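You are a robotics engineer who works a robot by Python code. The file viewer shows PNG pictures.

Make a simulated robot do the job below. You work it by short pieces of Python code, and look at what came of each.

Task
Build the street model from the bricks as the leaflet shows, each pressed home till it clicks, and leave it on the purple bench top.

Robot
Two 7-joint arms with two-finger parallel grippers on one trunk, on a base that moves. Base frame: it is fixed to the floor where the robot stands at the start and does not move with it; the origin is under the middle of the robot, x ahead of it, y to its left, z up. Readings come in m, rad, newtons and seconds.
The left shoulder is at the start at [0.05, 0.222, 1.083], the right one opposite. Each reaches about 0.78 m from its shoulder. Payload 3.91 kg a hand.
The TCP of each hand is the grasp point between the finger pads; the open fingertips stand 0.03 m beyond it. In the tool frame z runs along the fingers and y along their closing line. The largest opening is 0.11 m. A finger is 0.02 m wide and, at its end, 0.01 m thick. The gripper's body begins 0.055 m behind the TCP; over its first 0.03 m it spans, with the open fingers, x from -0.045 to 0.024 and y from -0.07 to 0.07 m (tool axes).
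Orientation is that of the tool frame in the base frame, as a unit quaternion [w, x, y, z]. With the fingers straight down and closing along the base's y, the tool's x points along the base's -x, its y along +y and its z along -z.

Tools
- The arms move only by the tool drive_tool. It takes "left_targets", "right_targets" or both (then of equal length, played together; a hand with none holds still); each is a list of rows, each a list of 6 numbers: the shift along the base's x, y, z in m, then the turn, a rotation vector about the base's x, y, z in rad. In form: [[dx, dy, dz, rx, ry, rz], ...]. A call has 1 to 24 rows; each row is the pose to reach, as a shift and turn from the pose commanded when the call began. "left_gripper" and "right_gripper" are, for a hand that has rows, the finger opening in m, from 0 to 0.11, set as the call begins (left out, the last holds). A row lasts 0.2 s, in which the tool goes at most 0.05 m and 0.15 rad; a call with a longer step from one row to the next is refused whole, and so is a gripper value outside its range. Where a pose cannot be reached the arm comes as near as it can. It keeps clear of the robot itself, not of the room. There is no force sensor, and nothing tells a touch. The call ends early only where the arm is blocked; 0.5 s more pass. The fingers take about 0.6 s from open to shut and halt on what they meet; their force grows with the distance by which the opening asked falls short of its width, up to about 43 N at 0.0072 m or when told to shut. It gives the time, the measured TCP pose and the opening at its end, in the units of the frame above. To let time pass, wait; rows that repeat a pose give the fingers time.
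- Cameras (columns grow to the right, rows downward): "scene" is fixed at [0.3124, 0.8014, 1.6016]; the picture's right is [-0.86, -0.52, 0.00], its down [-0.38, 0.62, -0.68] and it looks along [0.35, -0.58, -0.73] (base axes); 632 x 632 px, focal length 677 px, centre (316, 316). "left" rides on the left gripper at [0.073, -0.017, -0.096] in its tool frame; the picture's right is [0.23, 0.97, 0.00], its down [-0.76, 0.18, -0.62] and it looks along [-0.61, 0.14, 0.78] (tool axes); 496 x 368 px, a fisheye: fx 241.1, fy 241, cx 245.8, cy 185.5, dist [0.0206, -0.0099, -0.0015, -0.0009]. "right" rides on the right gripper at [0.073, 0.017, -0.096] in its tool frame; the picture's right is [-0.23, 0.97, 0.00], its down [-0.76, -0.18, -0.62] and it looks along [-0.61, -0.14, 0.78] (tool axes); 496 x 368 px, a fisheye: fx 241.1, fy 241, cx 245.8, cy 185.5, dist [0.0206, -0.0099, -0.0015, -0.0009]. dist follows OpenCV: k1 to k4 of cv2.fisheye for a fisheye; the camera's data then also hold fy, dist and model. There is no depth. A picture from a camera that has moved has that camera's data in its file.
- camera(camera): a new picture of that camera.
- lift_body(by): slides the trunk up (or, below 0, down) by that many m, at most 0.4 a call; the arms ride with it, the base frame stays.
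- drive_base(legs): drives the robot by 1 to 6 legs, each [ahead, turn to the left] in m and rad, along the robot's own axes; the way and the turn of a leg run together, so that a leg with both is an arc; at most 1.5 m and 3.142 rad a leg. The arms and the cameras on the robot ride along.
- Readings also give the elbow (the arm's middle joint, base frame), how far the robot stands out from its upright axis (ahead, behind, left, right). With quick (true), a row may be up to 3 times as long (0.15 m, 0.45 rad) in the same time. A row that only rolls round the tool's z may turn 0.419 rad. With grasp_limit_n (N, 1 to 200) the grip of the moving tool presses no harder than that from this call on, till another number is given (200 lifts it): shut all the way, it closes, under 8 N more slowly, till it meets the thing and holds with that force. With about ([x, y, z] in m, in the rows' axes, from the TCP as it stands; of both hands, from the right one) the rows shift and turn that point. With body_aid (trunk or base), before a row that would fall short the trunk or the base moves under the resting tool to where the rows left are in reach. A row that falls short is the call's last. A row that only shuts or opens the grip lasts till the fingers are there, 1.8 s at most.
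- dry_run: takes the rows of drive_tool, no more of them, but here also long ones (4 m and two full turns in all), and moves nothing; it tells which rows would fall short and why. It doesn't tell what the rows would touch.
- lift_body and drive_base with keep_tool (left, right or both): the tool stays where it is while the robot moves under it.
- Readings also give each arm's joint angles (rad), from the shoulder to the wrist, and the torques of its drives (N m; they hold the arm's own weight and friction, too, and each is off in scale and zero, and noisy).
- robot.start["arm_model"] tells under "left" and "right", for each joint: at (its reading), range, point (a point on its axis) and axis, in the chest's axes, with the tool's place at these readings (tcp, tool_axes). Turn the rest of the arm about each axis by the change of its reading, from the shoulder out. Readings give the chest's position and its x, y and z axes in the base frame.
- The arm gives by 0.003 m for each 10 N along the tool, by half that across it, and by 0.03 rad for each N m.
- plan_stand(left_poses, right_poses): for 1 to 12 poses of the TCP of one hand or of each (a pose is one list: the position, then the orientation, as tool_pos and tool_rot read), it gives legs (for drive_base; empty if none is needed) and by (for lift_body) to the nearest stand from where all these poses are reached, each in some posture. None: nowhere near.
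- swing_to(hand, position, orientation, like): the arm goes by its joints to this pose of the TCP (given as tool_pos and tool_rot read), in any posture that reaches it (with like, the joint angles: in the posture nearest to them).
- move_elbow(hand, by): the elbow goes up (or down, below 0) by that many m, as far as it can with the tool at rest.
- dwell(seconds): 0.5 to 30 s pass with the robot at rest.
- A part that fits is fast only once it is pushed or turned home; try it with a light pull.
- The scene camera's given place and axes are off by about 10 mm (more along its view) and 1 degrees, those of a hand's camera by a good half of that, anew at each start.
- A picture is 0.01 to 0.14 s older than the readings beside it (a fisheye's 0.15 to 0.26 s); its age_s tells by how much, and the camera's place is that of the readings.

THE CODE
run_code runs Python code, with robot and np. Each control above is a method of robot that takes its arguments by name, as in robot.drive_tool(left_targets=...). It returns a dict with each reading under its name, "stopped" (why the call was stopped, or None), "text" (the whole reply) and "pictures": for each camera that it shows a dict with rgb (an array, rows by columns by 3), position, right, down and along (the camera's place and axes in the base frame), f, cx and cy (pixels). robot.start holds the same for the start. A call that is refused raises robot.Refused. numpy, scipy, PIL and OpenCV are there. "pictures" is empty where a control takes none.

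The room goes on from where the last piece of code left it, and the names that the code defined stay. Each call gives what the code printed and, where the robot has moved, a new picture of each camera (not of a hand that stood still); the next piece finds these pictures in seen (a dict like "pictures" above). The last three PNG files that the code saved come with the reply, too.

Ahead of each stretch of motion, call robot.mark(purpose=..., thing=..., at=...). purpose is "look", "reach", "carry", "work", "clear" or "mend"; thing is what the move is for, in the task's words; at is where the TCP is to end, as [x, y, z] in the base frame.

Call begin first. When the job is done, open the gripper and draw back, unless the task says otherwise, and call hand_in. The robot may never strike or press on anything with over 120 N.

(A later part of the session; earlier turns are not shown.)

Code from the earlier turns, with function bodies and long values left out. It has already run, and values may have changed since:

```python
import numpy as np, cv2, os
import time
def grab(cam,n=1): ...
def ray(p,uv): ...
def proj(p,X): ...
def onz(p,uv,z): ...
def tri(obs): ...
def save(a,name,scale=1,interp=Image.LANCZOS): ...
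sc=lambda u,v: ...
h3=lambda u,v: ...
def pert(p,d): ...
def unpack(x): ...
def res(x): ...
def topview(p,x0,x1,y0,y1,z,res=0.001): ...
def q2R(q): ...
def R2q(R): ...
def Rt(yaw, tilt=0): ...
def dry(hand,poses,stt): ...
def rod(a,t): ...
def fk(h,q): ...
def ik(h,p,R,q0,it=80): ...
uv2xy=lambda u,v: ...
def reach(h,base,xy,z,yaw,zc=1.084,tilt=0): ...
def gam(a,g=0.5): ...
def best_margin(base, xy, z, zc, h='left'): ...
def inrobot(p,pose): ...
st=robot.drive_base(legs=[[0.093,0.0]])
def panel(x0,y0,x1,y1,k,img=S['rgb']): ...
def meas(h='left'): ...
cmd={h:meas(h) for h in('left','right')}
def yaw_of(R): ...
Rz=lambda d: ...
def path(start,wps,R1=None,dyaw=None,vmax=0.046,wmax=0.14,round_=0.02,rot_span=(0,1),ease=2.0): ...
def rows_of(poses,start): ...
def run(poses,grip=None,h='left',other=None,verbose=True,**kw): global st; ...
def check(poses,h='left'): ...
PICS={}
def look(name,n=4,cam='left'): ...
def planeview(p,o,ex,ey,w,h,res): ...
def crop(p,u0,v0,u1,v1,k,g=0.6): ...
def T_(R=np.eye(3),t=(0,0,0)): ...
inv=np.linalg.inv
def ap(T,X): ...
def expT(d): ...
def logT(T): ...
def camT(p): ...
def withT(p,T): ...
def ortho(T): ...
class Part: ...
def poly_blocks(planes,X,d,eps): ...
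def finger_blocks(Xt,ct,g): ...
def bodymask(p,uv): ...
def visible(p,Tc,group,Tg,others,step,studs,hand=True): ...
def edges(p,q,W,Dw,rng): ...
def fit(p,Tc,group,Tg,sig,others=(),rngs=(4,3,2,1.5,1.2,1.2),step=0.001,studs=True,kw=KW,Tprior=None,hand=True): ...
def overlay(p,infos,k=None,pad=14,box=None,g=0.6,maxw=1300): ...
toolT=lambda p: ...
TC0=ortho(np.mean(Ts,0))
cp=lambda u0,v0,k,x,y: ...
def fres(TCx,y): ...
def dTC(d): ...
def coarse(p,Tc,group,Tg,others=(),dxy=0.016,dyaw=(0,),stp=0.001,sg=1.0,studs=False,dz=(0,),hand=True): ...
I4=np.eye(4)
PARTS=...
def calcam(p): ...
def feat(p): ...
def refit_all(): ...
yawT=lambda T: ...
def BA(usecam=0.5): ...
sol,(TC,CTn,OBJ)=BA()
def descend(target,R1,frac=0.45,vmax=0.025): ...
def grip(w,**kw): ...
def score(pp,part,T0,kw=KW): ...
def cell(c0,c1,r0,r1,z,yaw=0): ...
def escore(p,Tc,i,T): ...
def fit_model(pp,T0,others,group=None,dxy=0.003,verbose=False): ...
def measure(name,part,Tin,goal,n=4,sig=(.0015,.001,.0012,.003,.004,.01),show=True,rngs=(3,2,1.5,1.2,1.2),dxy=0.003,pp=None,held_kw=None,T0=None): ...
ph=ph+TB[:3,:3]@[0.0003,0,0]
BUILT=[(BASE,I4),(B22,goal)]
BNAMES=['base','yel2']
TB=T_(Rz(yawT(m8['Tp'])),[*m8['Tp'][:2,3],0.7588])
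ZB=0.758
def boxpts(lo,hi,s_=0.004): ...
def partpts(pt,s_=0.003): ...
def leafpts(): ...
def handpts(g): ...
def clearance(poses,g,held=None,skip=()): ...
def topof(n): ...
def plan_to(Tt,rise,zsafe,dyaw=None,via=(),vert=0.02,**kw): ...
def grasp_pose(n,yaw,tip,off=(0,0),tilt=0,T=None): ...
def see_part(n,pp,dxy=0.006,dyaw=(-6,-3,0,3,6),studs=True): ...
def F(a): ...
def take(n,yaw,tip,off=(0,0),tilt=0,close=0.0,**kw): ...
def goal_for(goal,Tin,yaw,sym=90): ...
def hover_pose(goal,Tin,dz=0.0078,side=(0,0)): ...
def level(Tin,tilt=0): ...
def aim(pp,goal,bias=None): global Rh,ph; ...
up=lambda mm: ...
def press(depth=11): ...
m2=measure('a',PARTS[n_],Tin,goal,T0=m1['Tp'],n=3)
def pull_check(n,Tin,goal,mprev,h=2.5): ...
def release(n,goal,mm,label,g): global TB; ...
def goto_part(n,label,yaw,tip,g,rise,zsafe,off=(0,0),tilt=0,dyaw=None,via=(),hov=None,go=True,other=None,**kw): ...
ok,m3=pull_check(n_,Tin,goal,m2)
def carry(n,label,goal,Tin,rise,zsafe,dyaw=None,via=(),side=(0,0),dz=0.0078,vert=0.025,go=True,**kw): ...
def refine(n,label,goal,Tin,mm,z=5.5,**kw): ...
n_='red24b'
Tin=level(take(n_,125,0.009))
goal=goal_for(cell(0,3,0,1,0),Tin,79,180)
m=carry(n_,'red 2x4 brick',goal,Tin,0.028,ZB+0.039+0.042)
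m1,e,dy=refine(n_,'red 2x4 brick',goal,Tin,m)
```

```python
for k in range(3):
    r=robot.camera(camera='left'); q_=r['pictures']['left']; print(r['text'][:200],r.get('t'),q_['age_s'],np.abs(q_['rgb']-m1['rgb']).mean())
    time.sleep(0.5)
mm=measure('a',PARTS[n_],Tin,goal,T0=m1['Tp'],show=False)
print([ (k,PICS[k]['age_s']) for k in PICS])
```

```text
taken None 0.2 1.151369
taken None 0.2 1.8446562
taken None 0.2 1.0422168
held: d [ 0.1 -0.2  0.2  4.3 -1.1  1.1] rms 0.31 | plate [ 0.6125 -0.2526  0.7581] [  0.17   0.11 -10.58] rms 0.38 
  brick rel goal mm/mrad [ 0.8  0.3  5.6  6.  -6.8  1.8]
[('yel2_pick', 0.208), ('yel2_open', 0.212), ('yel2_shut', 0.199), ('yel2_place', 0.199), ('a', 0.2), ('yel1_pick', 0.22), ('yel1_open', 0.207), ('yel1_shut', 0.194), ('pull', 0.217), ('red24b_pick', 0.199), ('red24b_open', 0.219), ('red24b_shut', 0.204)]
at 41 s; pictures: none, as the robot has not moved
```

```python
def press(depth=11,start=5.0):
    seq=[start,4.0,2.5,0,-4]; z=-4
    while z-5>-depth+1: z-=5; seq.append(z)
    run([up(a) for a in seq+[-depth+0.5,-depth]]); print('  torques',st['left_joint torques'])
press(15)
m2=measure('a',PARTS[n_],Tin,goal,T0=m1['Tp'],n=3)
```

```text
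t 42.4 n 8 pos [ 0.6879 -0.1983  0.8045] err mm [ 0.1  0.7 15.9] rot mrad [-2.  -6.9 -4.1] grip 0.0301 q [ 1.55  1.03 -1.86  2.02 -1.72  1.3  -0.06] elbow [0.7024, 0.0769, 1.0727]
  torques [-0.8, -2.71, -1.84, -1.73, -1.04, -1.98, 0.16]
held: d [ 0.1 -0.2  0.2  3.4 -0.4  0.8] rms 0.32 | plate [ 0.6127 -0.2517  0.7596] [  0.15   0.17 -10.57] rms 0.39 
  brick rel goal mm/mrad [  0.3   0.2  -0.    0.1 -10.6  -0.1]
at 42 s; pictures: scene, left, a.png
```

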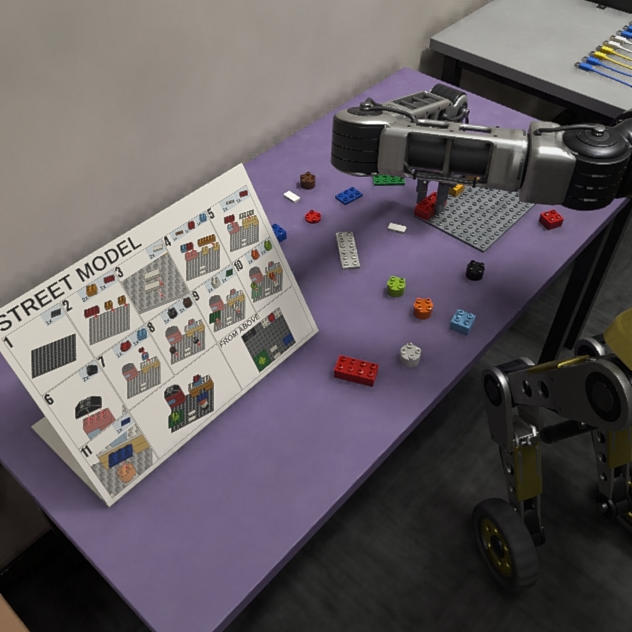

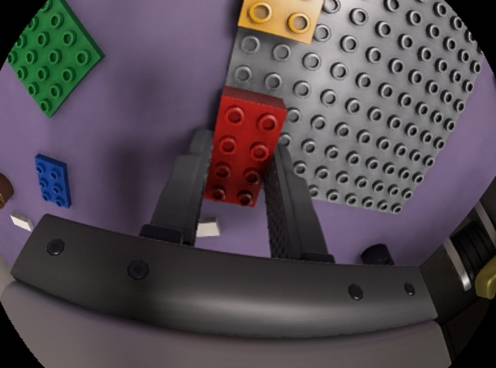

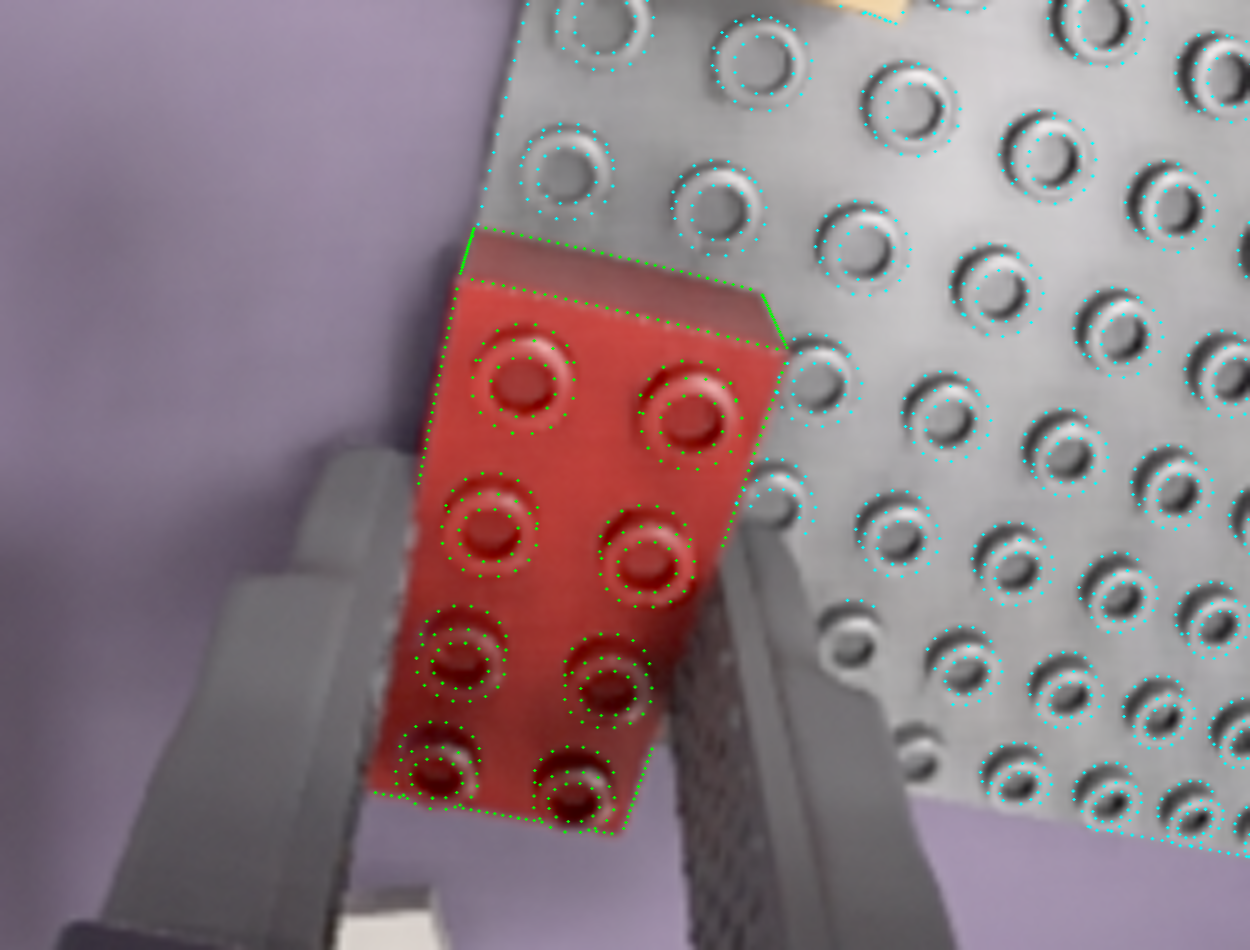

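```python
def soft(ps,start=None):
    """end with two short steps, so that the arm has settled when the picture is taken"""
    prev=ps[-2][0] if len(ps)>1 else cmd['left'][0]; p_,R_=ps[-1]; d=prev-p_; L_=np.linalg.norm(d)
    if L_<0.0008: return ps
    if L_<0.004: return ps[:-1]+[(p_+d/L_*0.0002,R_),(p_,R_)]
    return ps[:-1]+[(p_+d/L_*0.002,R_),(p_+d/L_*0.0002,R_),(p_,R_)]
_plan_to=plan_to; _descend=descend
def plan_to(*a,**k): return soft(_plan_to(*a,**k))
def descend(*a,**k): return soft(_descend(*a,**k))
def refine(n,label,goal,Tin,mm,z=5.5,**kw):
    robot.mark(purpose='work',thing=label,at=F(ph))
    z0=(cmd['left'][0][2]-ph[2])*1000
    run([up(z+(z0-z)*0.6),up(z+0.2),up(z)]); m1=measure('a',PARTS[n],Tin,goal,T0=mm['Tp'],**kw); e,dy=aim(m1,goal); return m1,e,dy
def pull_check(n,Tin,goal,mprev,h=3.2,**kw):
    z0=(cmd['left'][0][2]-ph[2])*1000
    run([up(z0*0.45),up(0),up(h-0.2),up(h)])
    mm=measure('pull',PARTS[n],Tin,goal,T0=T_(t=[0,0,0.0012])@mprev['Tp'],n=2,show=False,**kw)
    d=(mm['rel'][2,3]-mprev['rel'][2,3])*1000; print('  gap change in the pull %.2f mm, hand rose %.1f'%(d,(mm['tool'][0][2]-mprev['tool'][0][2])*1000)); return d<0.5,mm
ok,m3=pull_check(n_,Tin,goal,m2)
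if ok:
    release(n_,goal,m3,'red 2x4 brick',0.052)
    pp=goto_part('tile1','white tile',100,0.0027,0.052,0.027,ZB+0.03+0.045,hov=0.012)
```

```text
t 43.6 n 4 pos [ 0.6875 -0.1979  0.8063] err mm [-0.3  1.1 -0.5] rot mrad [ 4.4  1.  -4.1] grip 0.0301 q [ 1.56  1.04 -1.85  2.03 -1.71  1.31 -0.06] elbow [0.7015, 0.0787, 1.0756]
held: d [ 0.1 -0.2  0.2  3.4 -0.3  0.6] rms 0.33 | plate [ 0.6119 -0.2511  0.7616] [  0.36   0.66 -10.55] rms 0.38 
  brick rel goal mm/mrad [  0.4   0.2   0.1   1.2 -10.   -0.6]
  gap change in the pull 0.11 mm, hand rose 1.8
t 44.4 n 1 pos [ 0.6885 -0.1983  0.8043] err mm [0.7 0.7 0.5] rot mrad [-1.5 -1.3 -4.1] grip 0.0301 q [ 1.55  1.04 -1.85  2.03 -1.72  1.31 -0.06] elbow [0.7026, 0.0797, 1.0754]
t 45.2 n 1 pos [ 0.6863 -0.1985  0.8034] err mm [-1.5  0.5 -0.4] rot mrad [-1.5 -1.3 -1.3] grip 0.0523 q [ 1.55  1.04 -1.85  2.03 -1.72  1.31 -0.06] elbow [0.7026, 0.0797, 1.0754]
7 every row is in reach | 0:on:red24b 9, 1:on:red24b 11, 2:on:red24b 13, 3:on:red24b 18, 4:tile1 15, 5:tile1 14, 6:tile1 14, 7:tile1 10
t 47.1 n 7 pos [ 0.7181 -0.1195  0.804 ] err mm [-1.   2.   1.3] rot mrad [5.6 0.5 0.1] grip 0.0523 q [ 1.53  1.31 -1.84  2.06 -1.73  1.31  0.08] elbow [0.6696, 0.1505, 1.0706]
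tile1 [ 0.7181 -0.1199  0.7602] yaw -80.3 rms 0.27 moved mm [-1.   1.5  2.8]
at 47 s; pictures: scene, left, a.png
```

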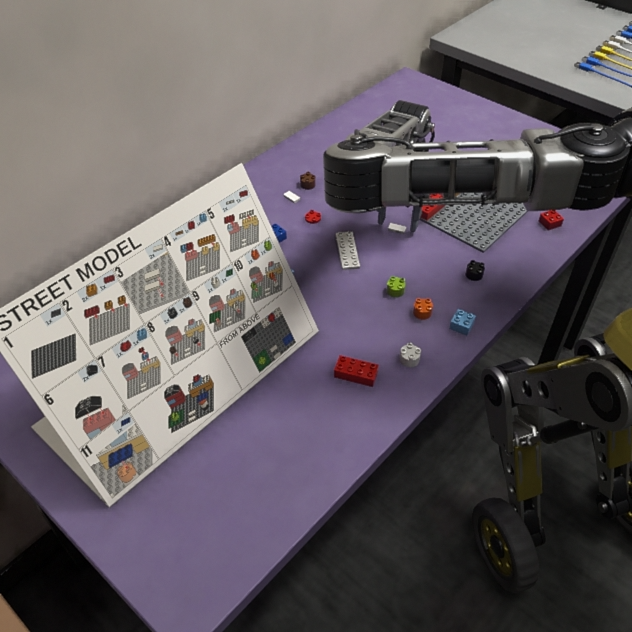

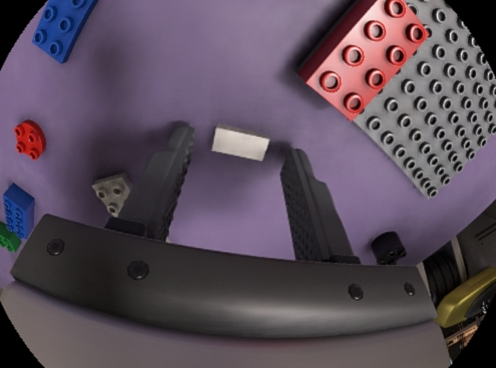

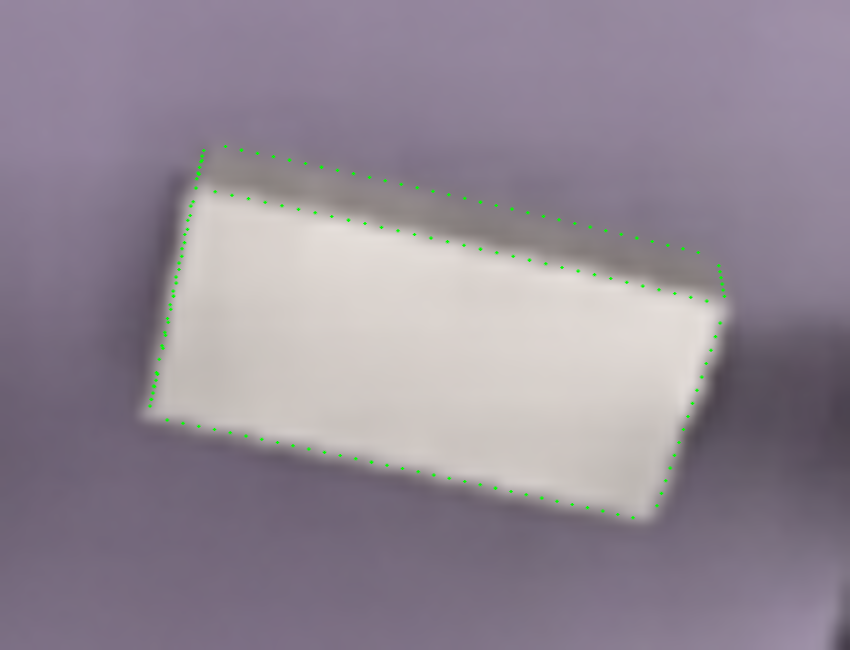

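```python
Tp,ip=fit_model(pp,TB,[],dxy=0.004); print(logT(Tp).round(4),ip['rms'],'bench under tile by the plate',ap(Tp,ap(inv(Tp),OBJ['tile1'][:3,3])*[1,1,0]).round(4))
print('camera-given tool pos',(ortho(camT(pp))@inv(TC0))[:3,3].round(4),'cmd',cmd['left'][0].round(4))
for hp in (0.005,0.0055,0.006,0.0064,0.007):
    T,i=fit(pp,toolT(pp)@TC,[(Part('tile',1,2,hp),I4)],OBJ['tile1'],[.005,.005,.005,.002,.002,.1],rngs=(1.5,1.2,1.2),kw={0:1,1:1}); print(hp,T[:3,3].round(4),i['rms'].round(3))
save(overlay(pp,[ip],k=6,box=(285,0,480,200)),'a.png')
```

```text
[ 6.122e-01 -2.514e-01  7.605e-01 -7.000e-04  2.900e-03 -1.836e-01] 0.35941447393037007 bench under tile by the plate [ 0.7181 -0.1199  0.7602]
camera-given tool pos [ 0.7196 -0.1208  0.8023] cmd [ 0.7191 -0.1215  0.8027]
0.005 [ 0.7183 -0.1204  0.7623] 0.282
0.0055 [ 0.7182 -0.1203  0.7617] 0.248
0.006 [ 0.7182 -0.1201  0.7609] 0.25
0.0064 [ 0.7182 -0.12    0.7604] 0.287
0.007 [ 0.7181 -0.12    0.7597] 0.387
at 47 s; pictures: a.png
```

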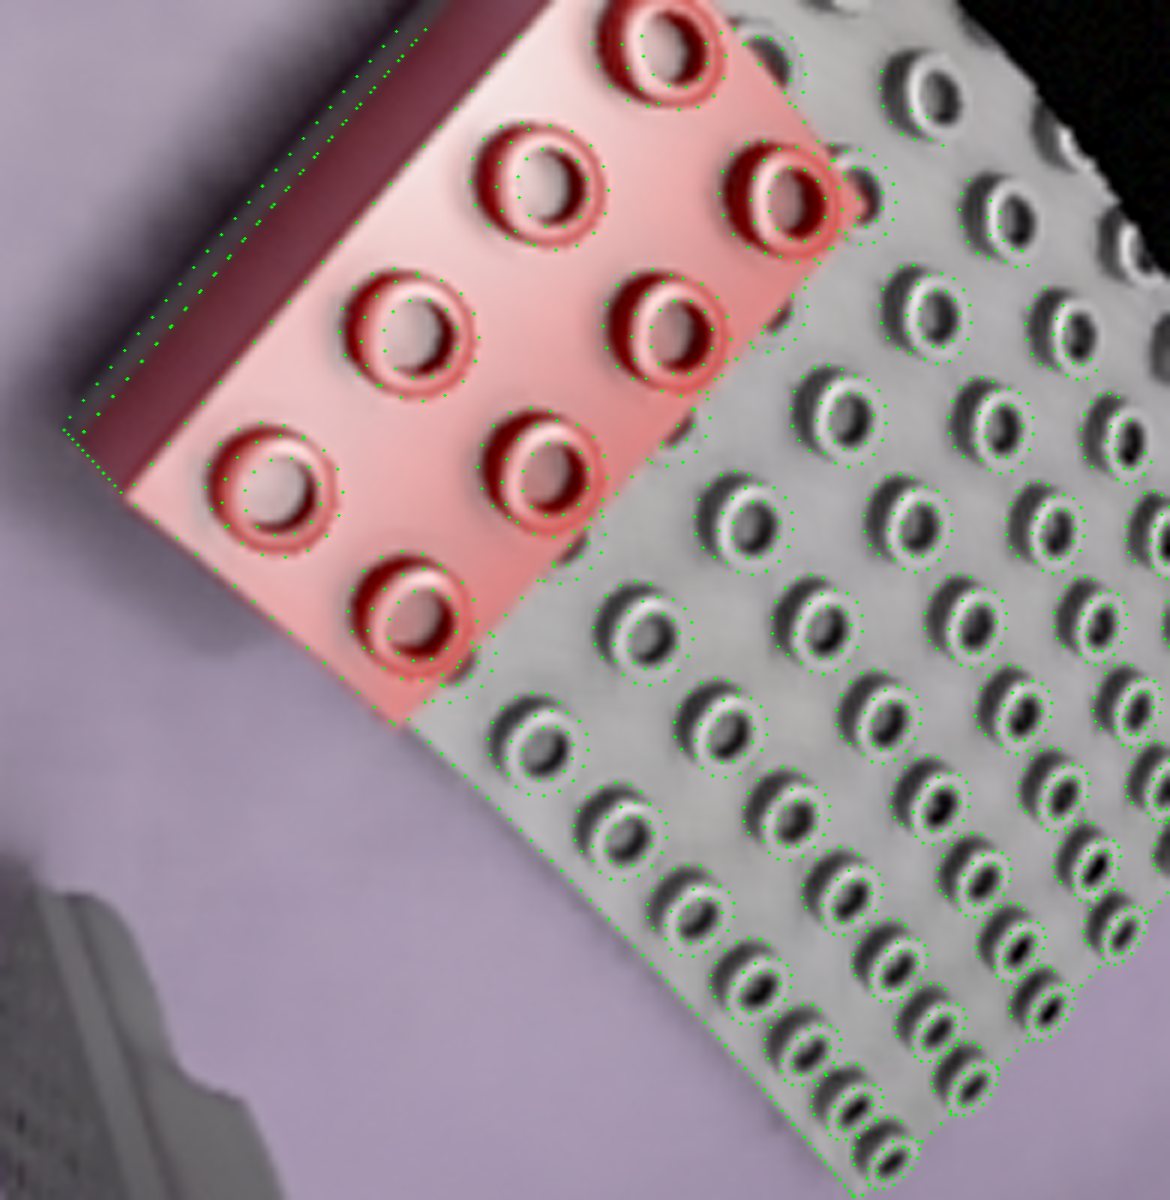

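```python
_take=take
def take(n,yaw,tip,off=(0,0),tilt=0,**kw):
    global ZB
    z=ZB; ZB=OBJ[n][2,3]
    try: return _take(n,yaw,tip,off,tilt,**kw)
    finally: ZB=z
TB=T_(Rz(-10.54),[0.6128,-0.2522,0.759]); ZB=0.7587
n_='tile1'; Tin=level(take(n_,100,0.0027))
goal=goal_for(cell(5,6,7,7,0),Tin,169,180)
Th=hover_pose(goal,Tin); ps=plan_to(Th,0.025,ZB+0.033+0.042,vert=0.02); print(check(ps),clearance(ps,0.031,(PARTS[n_],Tin)))
```

```text
t 48.0 n 4 pos [ 0.7196 -0.1215  0.7925] err mm [0.4 0.4 0.9] rot mrad [ 0.  -0.1  0. ] grip 0.0523 q [ 1.5   1.3  -1.85  2.05 -1.75  1.27  0.06] elbow [0.6684, 0.1504, 1.0677]
t 48.8 n 1 pos [ 0.7196 -0.1215  0.7923] err mm [0.4 0.4 0.7] rot mrad [ 0.  -0.1  0. ] grip 0.0308 q [ 1.5   1.3  -1.85  2.05 -1.75  1.27  0.06] elbow [0.6684, 0.1504, 1.0677]
open: in tool [-0.3  0.8 33.9] ideal [ 0.   0.  32.7] z 0.7586 rms 0.27
shut: in tool [-0.6  0.  33.2] d [-0.3 -0.   0.7  0.5  2.   5. ] rms 0.34
every row is in reach 1:on:red24b 16, 2:on:red24b 11, 3:on:red24b 11, 4:on:red24b 12, 5:on:red24b 17, 9:on:base 17, 10:on:base 5, 11:on:base 4, 12:on:base 3
at 49 s; pictures: scene, left, grasp.png
```

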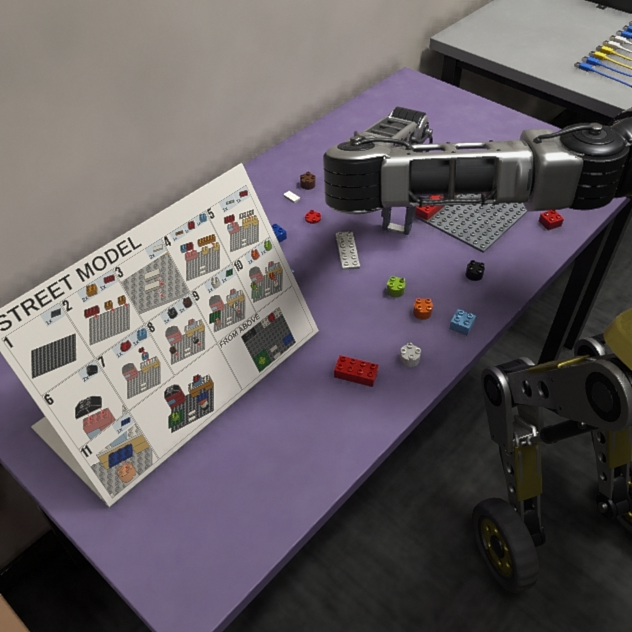

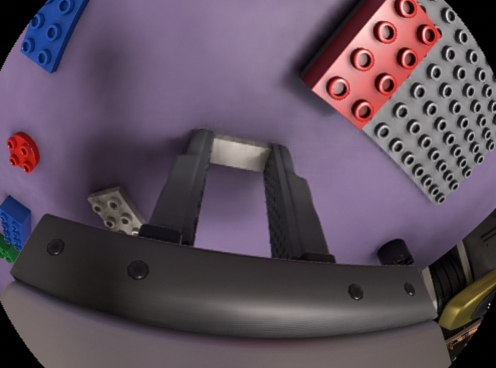

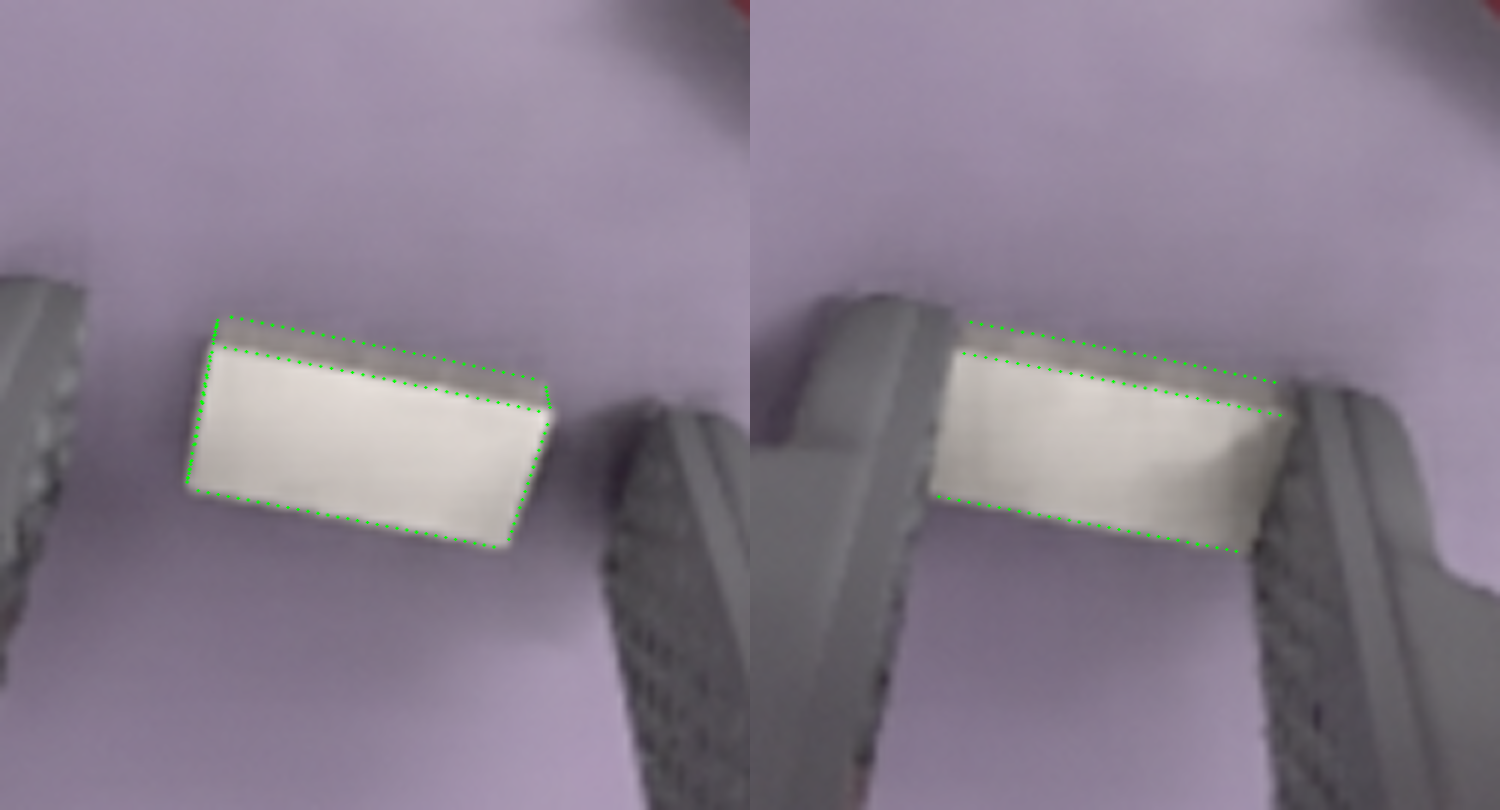

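```python
def bench_in_tool(name,Tin):
    q_=PICS[name]; Tp,ip=fit_model(q_,TB,[],dxy=0.004); X=ap(toolT(q_),Tin[:3,3]); Xb=ap(Tp,ap(inv(Tp),X)*[1,1,0])
    z=ap(inv(toolT(q_)),Xb)[2]; print(name,'bench in tool z %.1f'%(z*1000),'rms %.2f'%ip['rms']); return z
bench_in_tool('tile1_open',Tin); zt=bench_in_tool('tile1_shut',Tin)
def along_ray(Tin,z):
    c_=TC[:3,3]; top=Tin[:3,3]; T=Tin.copy(); k=(z-c_[2])/(top[2]-c_[2]); T[0,3]=c_[0]+(top[0]-c_[0])*k; T[2,3]=z; T[1,3]=0.0002; return T
Tin=along_ray(Tin,(zt+Tin[2,3])/2); print(Tin[:3,3])
SIGT=(.001,.0002,.0002,.002,.002,.01)   # part axes: x across the tile, y along it
m=carry(n_,'white tile',goal,Tin,0.028,ZB+0.033+0.048,vert=0.02,sig=SIGT)
```

```text
tile1_open bench in tool z 34.0 rms 0.37
tile1_shut bench in tool z 32.8 rms 0.36
[-0.00047528  0.0002      0.03296956]
13 every row is in reach yaw 169 | 1:on:red24b 19, 2:on:red24b 16, 3:on:red24b 17, 4:on:red24b 18, 9:on:base 17, 10:on:base 5, 11:on:base 4, 12:on:base 3
t 51.8 n 13 pos [ 0.5744 -0.2435  0.8058] err mm [ 0.4  1.3 -0.4] rot mrad [0.4 4.  4.7] grip 0.0308 q [ 1.48  0.77 -1.8   2.22 -1.81  1.37  1.96] elbow [0.7126, 0.0025, 1.0559]
held: d [-0.  -0.   0.   0.2  0.   6.5] rms 0.31 | plate [ 0.6138 -0.2515  0.7593] [ 0.02  0.01 -9.86] rms 0.39 
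  brick rel goal mm/mrad [-0.8  1.   7.1 -0.5  3.8 -0.6]
  off (plate axes) mm [-0.61  0.91  7.14] yaw corr 0.19
at 52 s; pictures: scene, left, a.png
```

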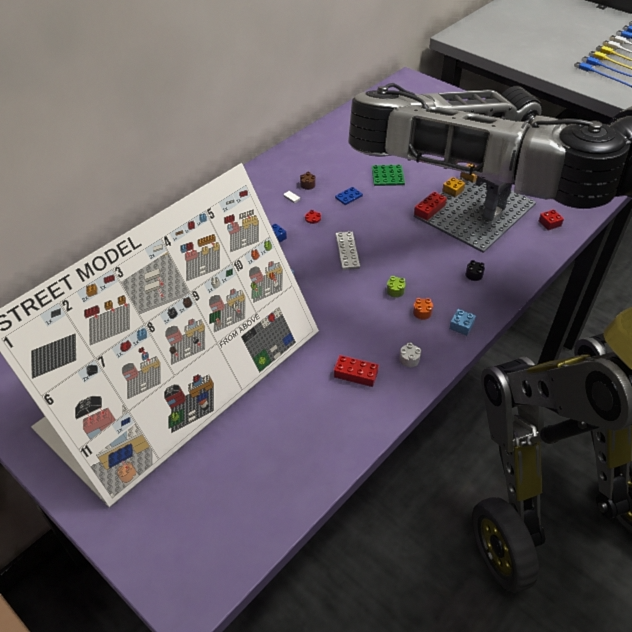

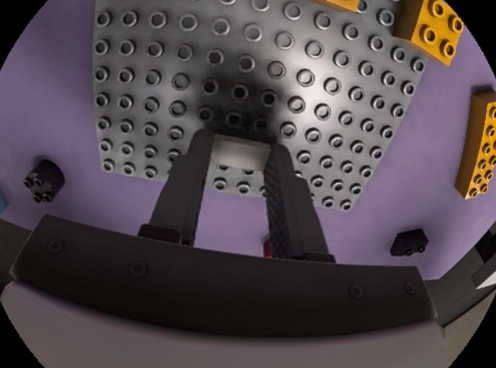

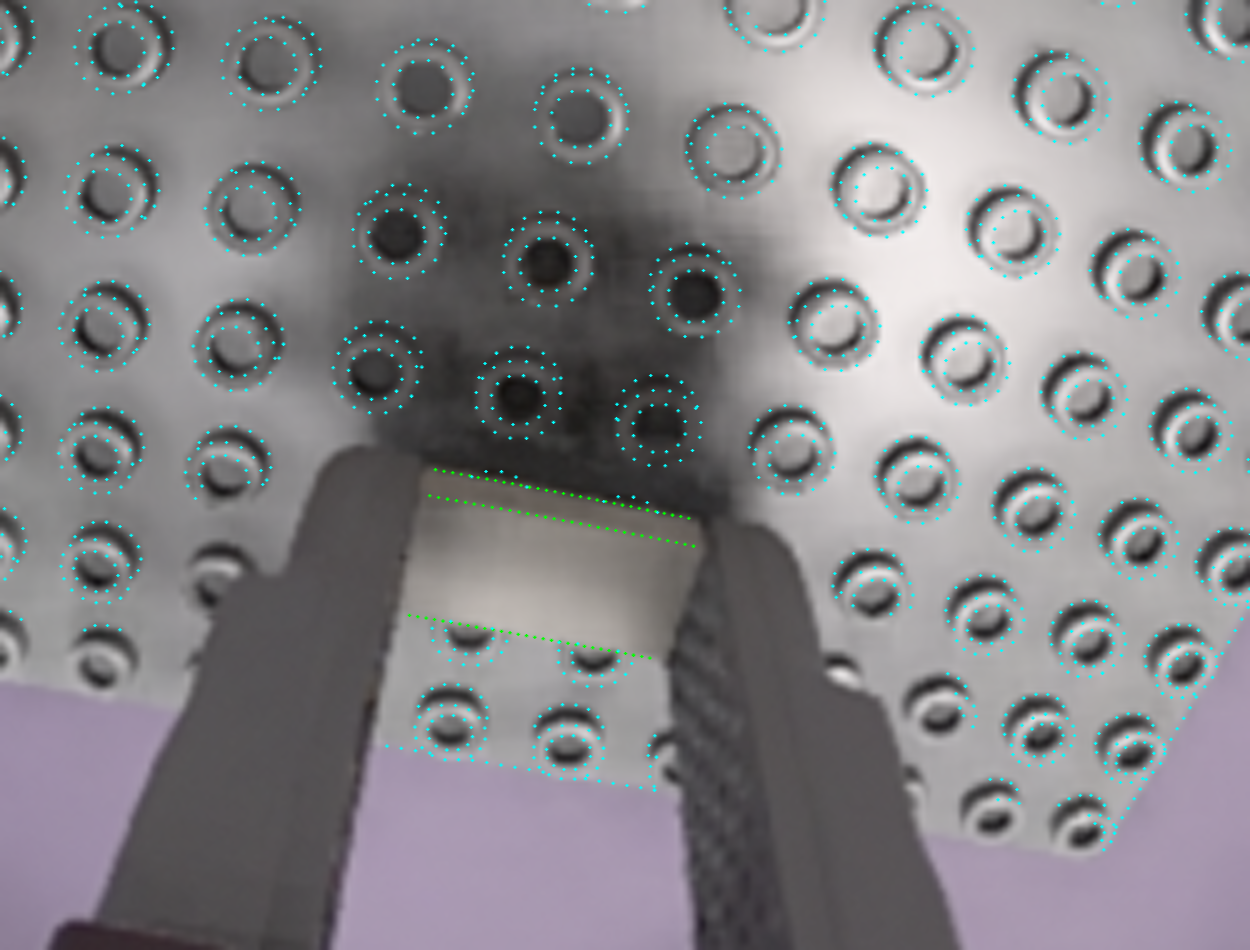

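```python
def soft(ps,start=None):
    prev=ps[-2][0] if len(ps)>1 else cmd['left'][0]; p_,R_=ps[-1]; d=prev-p_; L_=np.linalg.norm(d); d=d/max(L_,1e-9)
    tail=[(p_+d*0.0003,R_),(p_+d*0.0001,R_),(p_,R_)]
    return ps[:-1]+([(p_+d*0.003,R_)] if L_>0.012 else [])+tail
def refine(n,label,goal,Tin,mm,z=5.5,**kw):
    robot.mark(purpose='work',thing=label,at=F(ph))
    run([up(z+0.3),up(z+0.1),up(z)]); m1=measure('a',PARTS[n],Tin,goal,T0=mm['Tp'],**kw); e,dy=aim(m1,goal); return m1,e,dy
m1,e,dy=refine(n_,'white tile',goal,Tin,m,z=6.3,sig=SIGT)
```

```text
t 52.6 n 3 pos [ 0.5746 -0.2455  0.8038] err mm [ 0.2  0.3 -1.5] rot mrad [0.4 4.  1.5] grip 0.0308 q [ 1.47  0.77 -1.8   2.21 -1.81  1.37  1.96] elbow [0.7124, 0.0011, 1.0562]
held: d [-0.  -0.   0.   0.1  0.1  3.8] rms 0.34 | plate [ 0.6134 -0.253   0.7574] [  0.03  -0.03 -10.36] rms 0.40 
  brick rel goal mm/mrad [-0.2  0.2  7.  -0.8  4.5  5.4]
  off (plate axes) mm [0.03 0.18 7.04] yaw corr -0.16
at 53 s; pictures: scene, a.png
```

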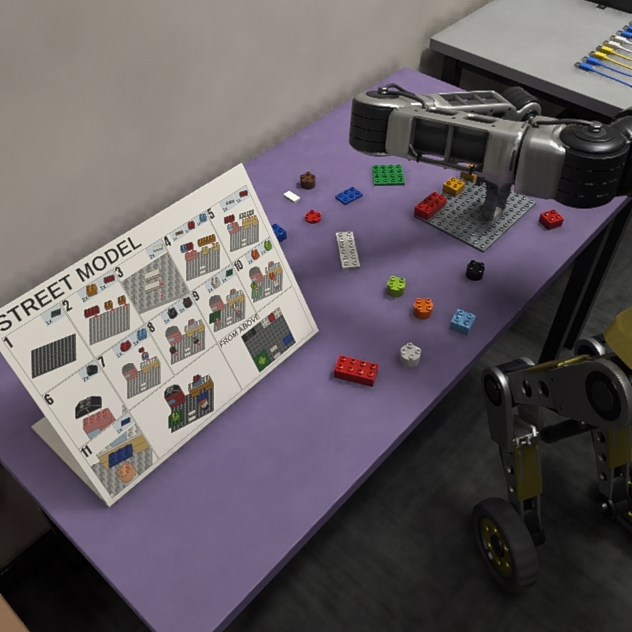

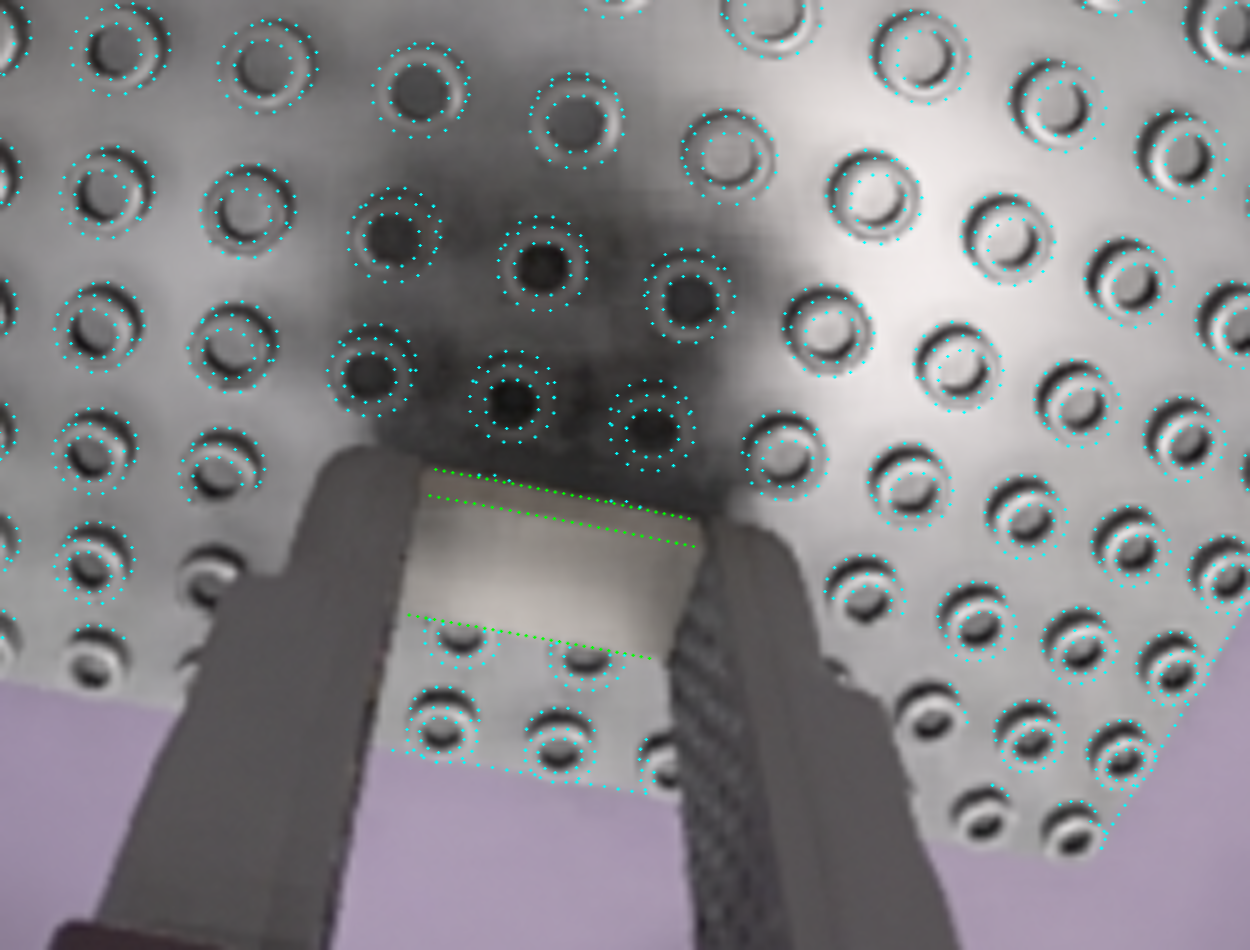

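```python
run([up(a) for a in (5.5,4.2,2.8,0.5,-3,-6.5,-7,-7)]); print(st['left_joint torques'])
m2=measure('a',PARTS[n_],Tin,goal,T0=m1['Tp'],n=3,sig=SIGT)
m2b=measure('b',PARTS[n_],Tin,goal,T0=m2['Tp'],pp=dict(m2),sig=(.0001,.0002,.003,.002,.002,.01),show=False)
```

```text
t 54.3 n 8 pos [ 0.5741 -0.2448  0.8013] err mm [-0.3  1.1 10. ] rot mrad [-2.2 -1.8  4.2] grip 0.0308 q [ 1.46  0.77 -1.81  2.2  -1.83  1.37  1.96] elbow [0.7146, 0.0001, 1.0555]
[4.75, -0.01, 0.46, -0.43, -0.54, -0.89, 0.03]
held: d [ 0.  -0.  -0.   0.  -0.1  1.9] rms 0.36 | plate [ 0.6136 -0.2522  0.7601] [ -0.08  -0.11 -10.41] rms 0.40 
  brick rel goal mm/mrad [-0.6 -0.1  1.8 -0.5 -0.3  4.3]
held: d [-0.  -0.  -0.1  0.  -0.1  2. ] rms 0.36 | plate [ 0.6136 -0.2522  0.7601] [ -0.08  -0.11 -10.41] rms 0.40 
  brick rel goal mm/mrad [-0.6 -0.1  1.8 -0.3 -0.4  4.5]
at 54 s; pictures: scene, left, a.png
```

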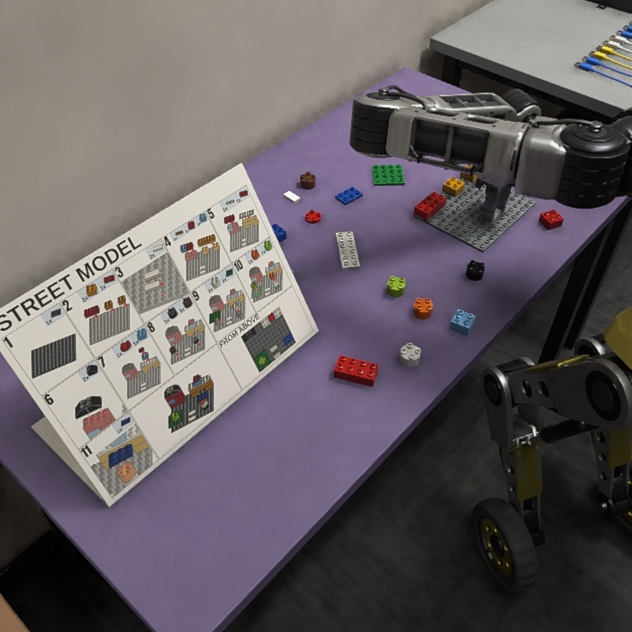

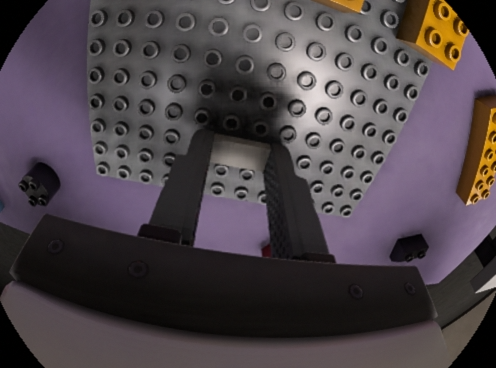

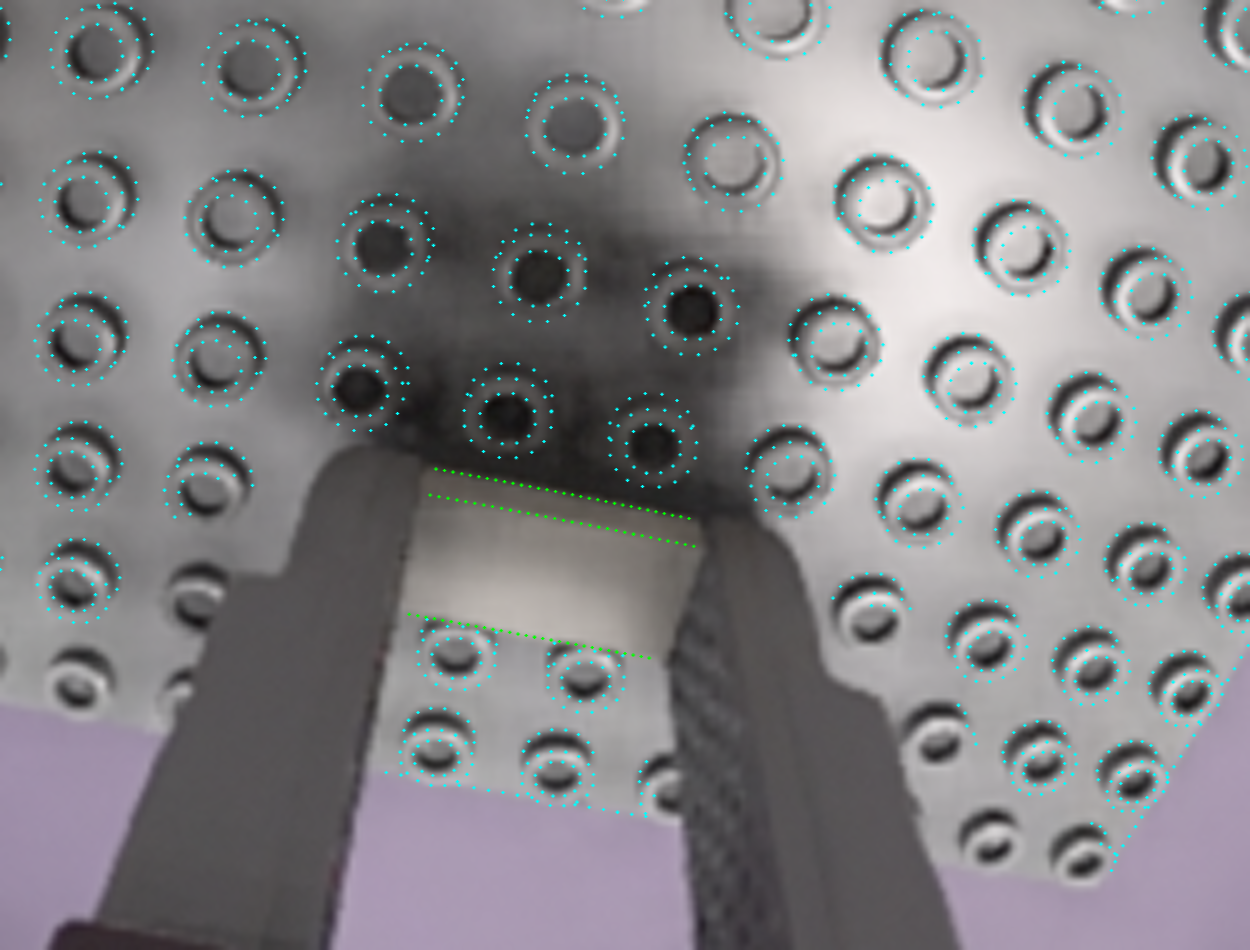

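```python
def tile_state(name,goal,T0,z0=0.002):
    q_=look(name,3); pt=PARTS['tile1']; Tp,ip=fit_model(q_,T0,[(pt,T0@goal)]); out=[]
    for z in (0,0.002,0.004):
        T,i=fit(q_,toolT(q_)@TC,[(pt,I4)],Tp@T_(t=[0,0,z])@goal,(.0002,.0002,.003,.01,.01,.005),rngs=(2,1.5,1.2,1.2)); out.append((escore(q_,toolT(q_)@TC,i,T),T,i))
    _,T,i=max(out,key=lambda a:a[0]); q_.update(Tp=Tp,Tb=T)
    tips=ap(inv(Tp)@toolT(q_),np.array([0,0,0.03]))-goal[:3,3]
    print('tile rel goal',(logT(inv(Tp@goal)@T)*1000).round(1),'rms %.2f'%i['rms'],'| tips over plate',(tips*1000).round(1)); save(overlay(q_,[i,ip],k=8,box=(170,90,320,210)),name+'.png'); return q_
run([up(-2),up(2.3)]); grip(0.038)
run([up(7),up(10.7),up(11),up(11)])
t1=tile_state('a',goal,m2['Tp'])
```

```text
t 55.0 n 2 pos [ 0.5742 -0.2448  0.8013] err mm [-0.2  1.1  0.7] rot mrad [2.4 3.8 4.2] grip 0.0308 q [ 1.46  0.77 -1.81  2.2  -1.82  1.37  1.96] elbow [0.7138, 0.0002, 1.0532]
t 55.6 n 1 pos [ 0.5743 -0.2447  0.8014] err mm [-0.1  1.2  0.8] rot mrad [2.4 3.8 4.2] grip 0.038 q [ 1.46  0.77 -1.81  2.2  -1.82  1.37  1.96] elbow [0.7138, 0.0002, 1.0532]
t 56.6 n 4 pos [ 0.5747 -0.246   0.809 ] err mm [ 0.3 -0.1 -0.3] rot mrad [2.4 3.8 4.2] grip 0.038 q [ 1.48  0.77 -1.79  2.21 -1.8   1.38  1.96] elbow [0.7116, 0.002, 1.0563]
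tile rel goal [-0.2 -0.   2.4  1.5 -3.3  0.4] rms 0.27 | tips over plate [-0.2 -0.5 13.1]
at 57 s; pictures: scene, left, a.png
```

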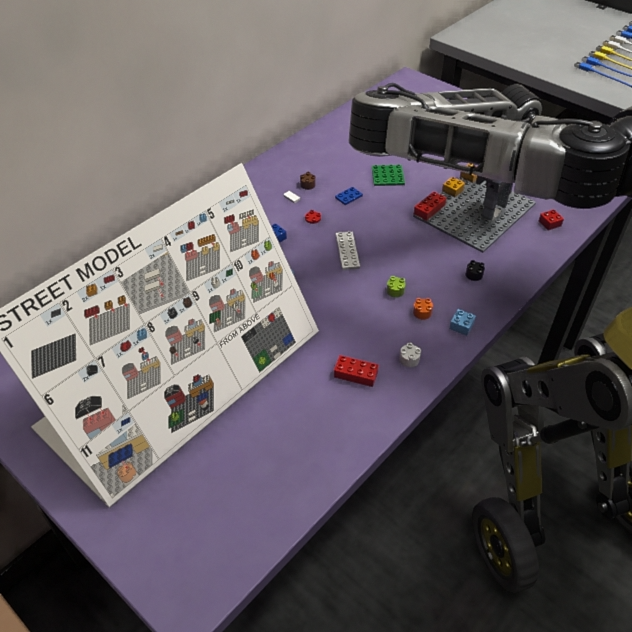

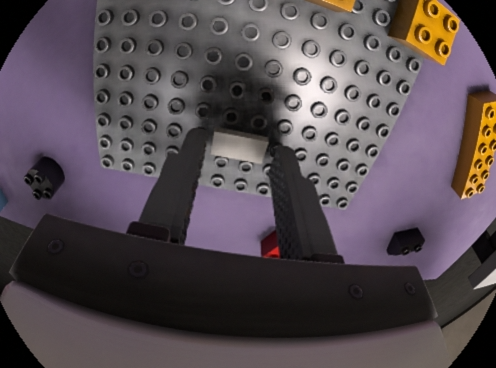

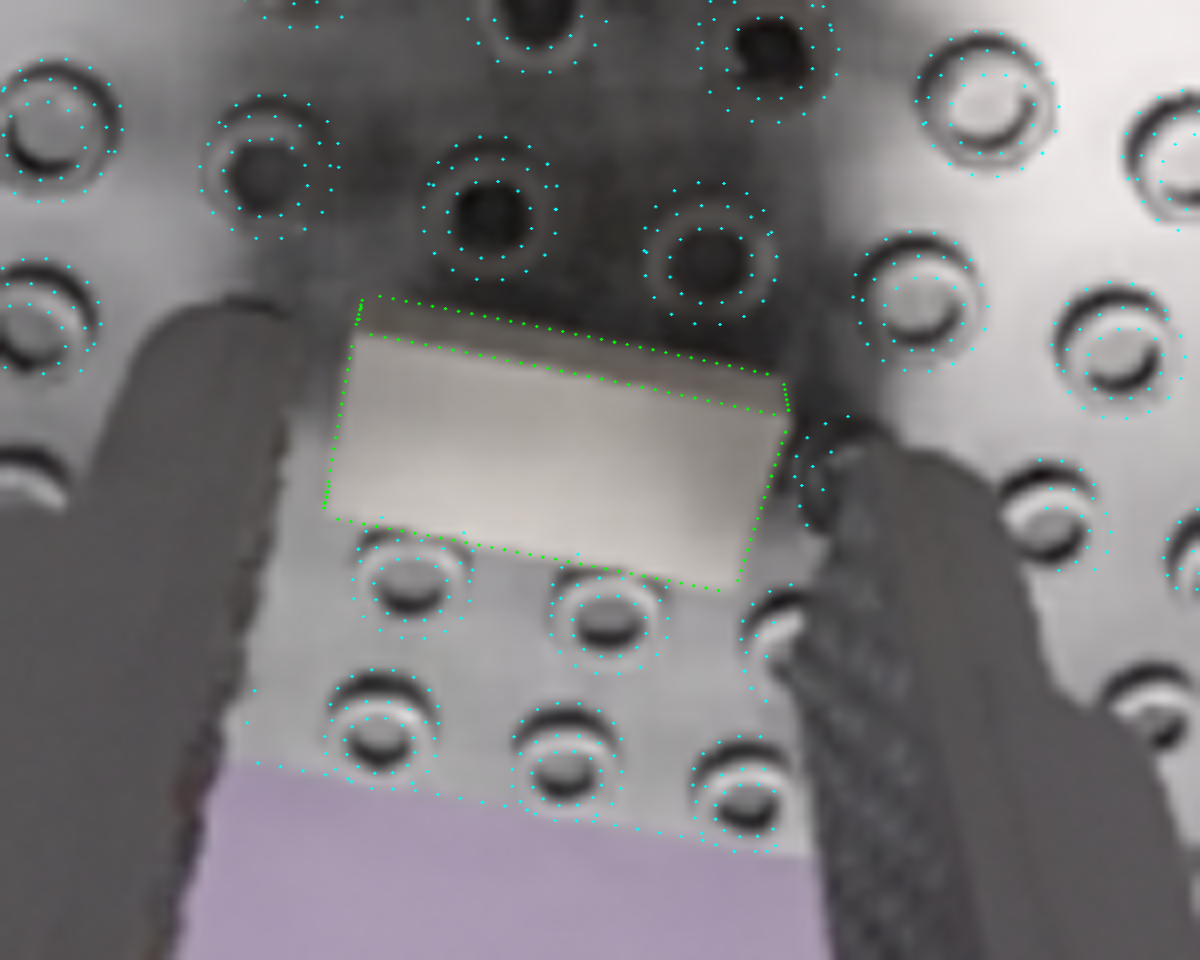

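```python
robot.mark(purpose='work',thing='white tile',at=F(up(4.3)[0]))
grip(0.006)
run([up(a) for a in (8,5,1,-3,-6,-6)]); print(st['left_joint torques'])
def tips_state(name,goal,T0):
    q_=look(name,3); Tp,ip=fit_model(q_,T0,[(PARTS['tile1'],T0@goal)]); q_['Tp']=Tp
    tips=ap(inv(Tp)@toolT(q_),np.array([0,0,0.03]))-goal[:3,3]; print('tips over plate',(tips*1000).round(1),'rms %.2f'%ip['rms']); save(overlay(q_,[ip],k=8,box=(170,90,320,210)),name+'.png'); return q_
t2=tips_state('a',goal,t1['Tp'])
```

```text
t 57.2 n 1 pos [ 0.5747 -0.2461  0.8092] err mm [ 0.3 -0.2 -0.1] rot mrad [2.4 3.8 4.2] grip 0.0061 q [ 1.48  0.77 -1.79  2.21 -1.8   1.38  1.96] elbow [0.7116, 0.002, 1.0563]
t 58.5 n 6 pos [ 0.5741 -0.2453  0.8036] err mm [-0.3  0.6 11.3] rot mrad [-2.2 -1.8  4.2] grip 0.0061 q [ 1.46  0.77 -1.8   2.2  -1.82  1.37  1.96] elbow [0.712, -0.0006, 1.0532]
[4.26, -0.72, 0.26, -0.82, -0.65, -0.84, -0.03]
tips over plate [-0.2 -0.5  6.8] rms 0.40
at 59 s; pictures: scene, left, a.png
```

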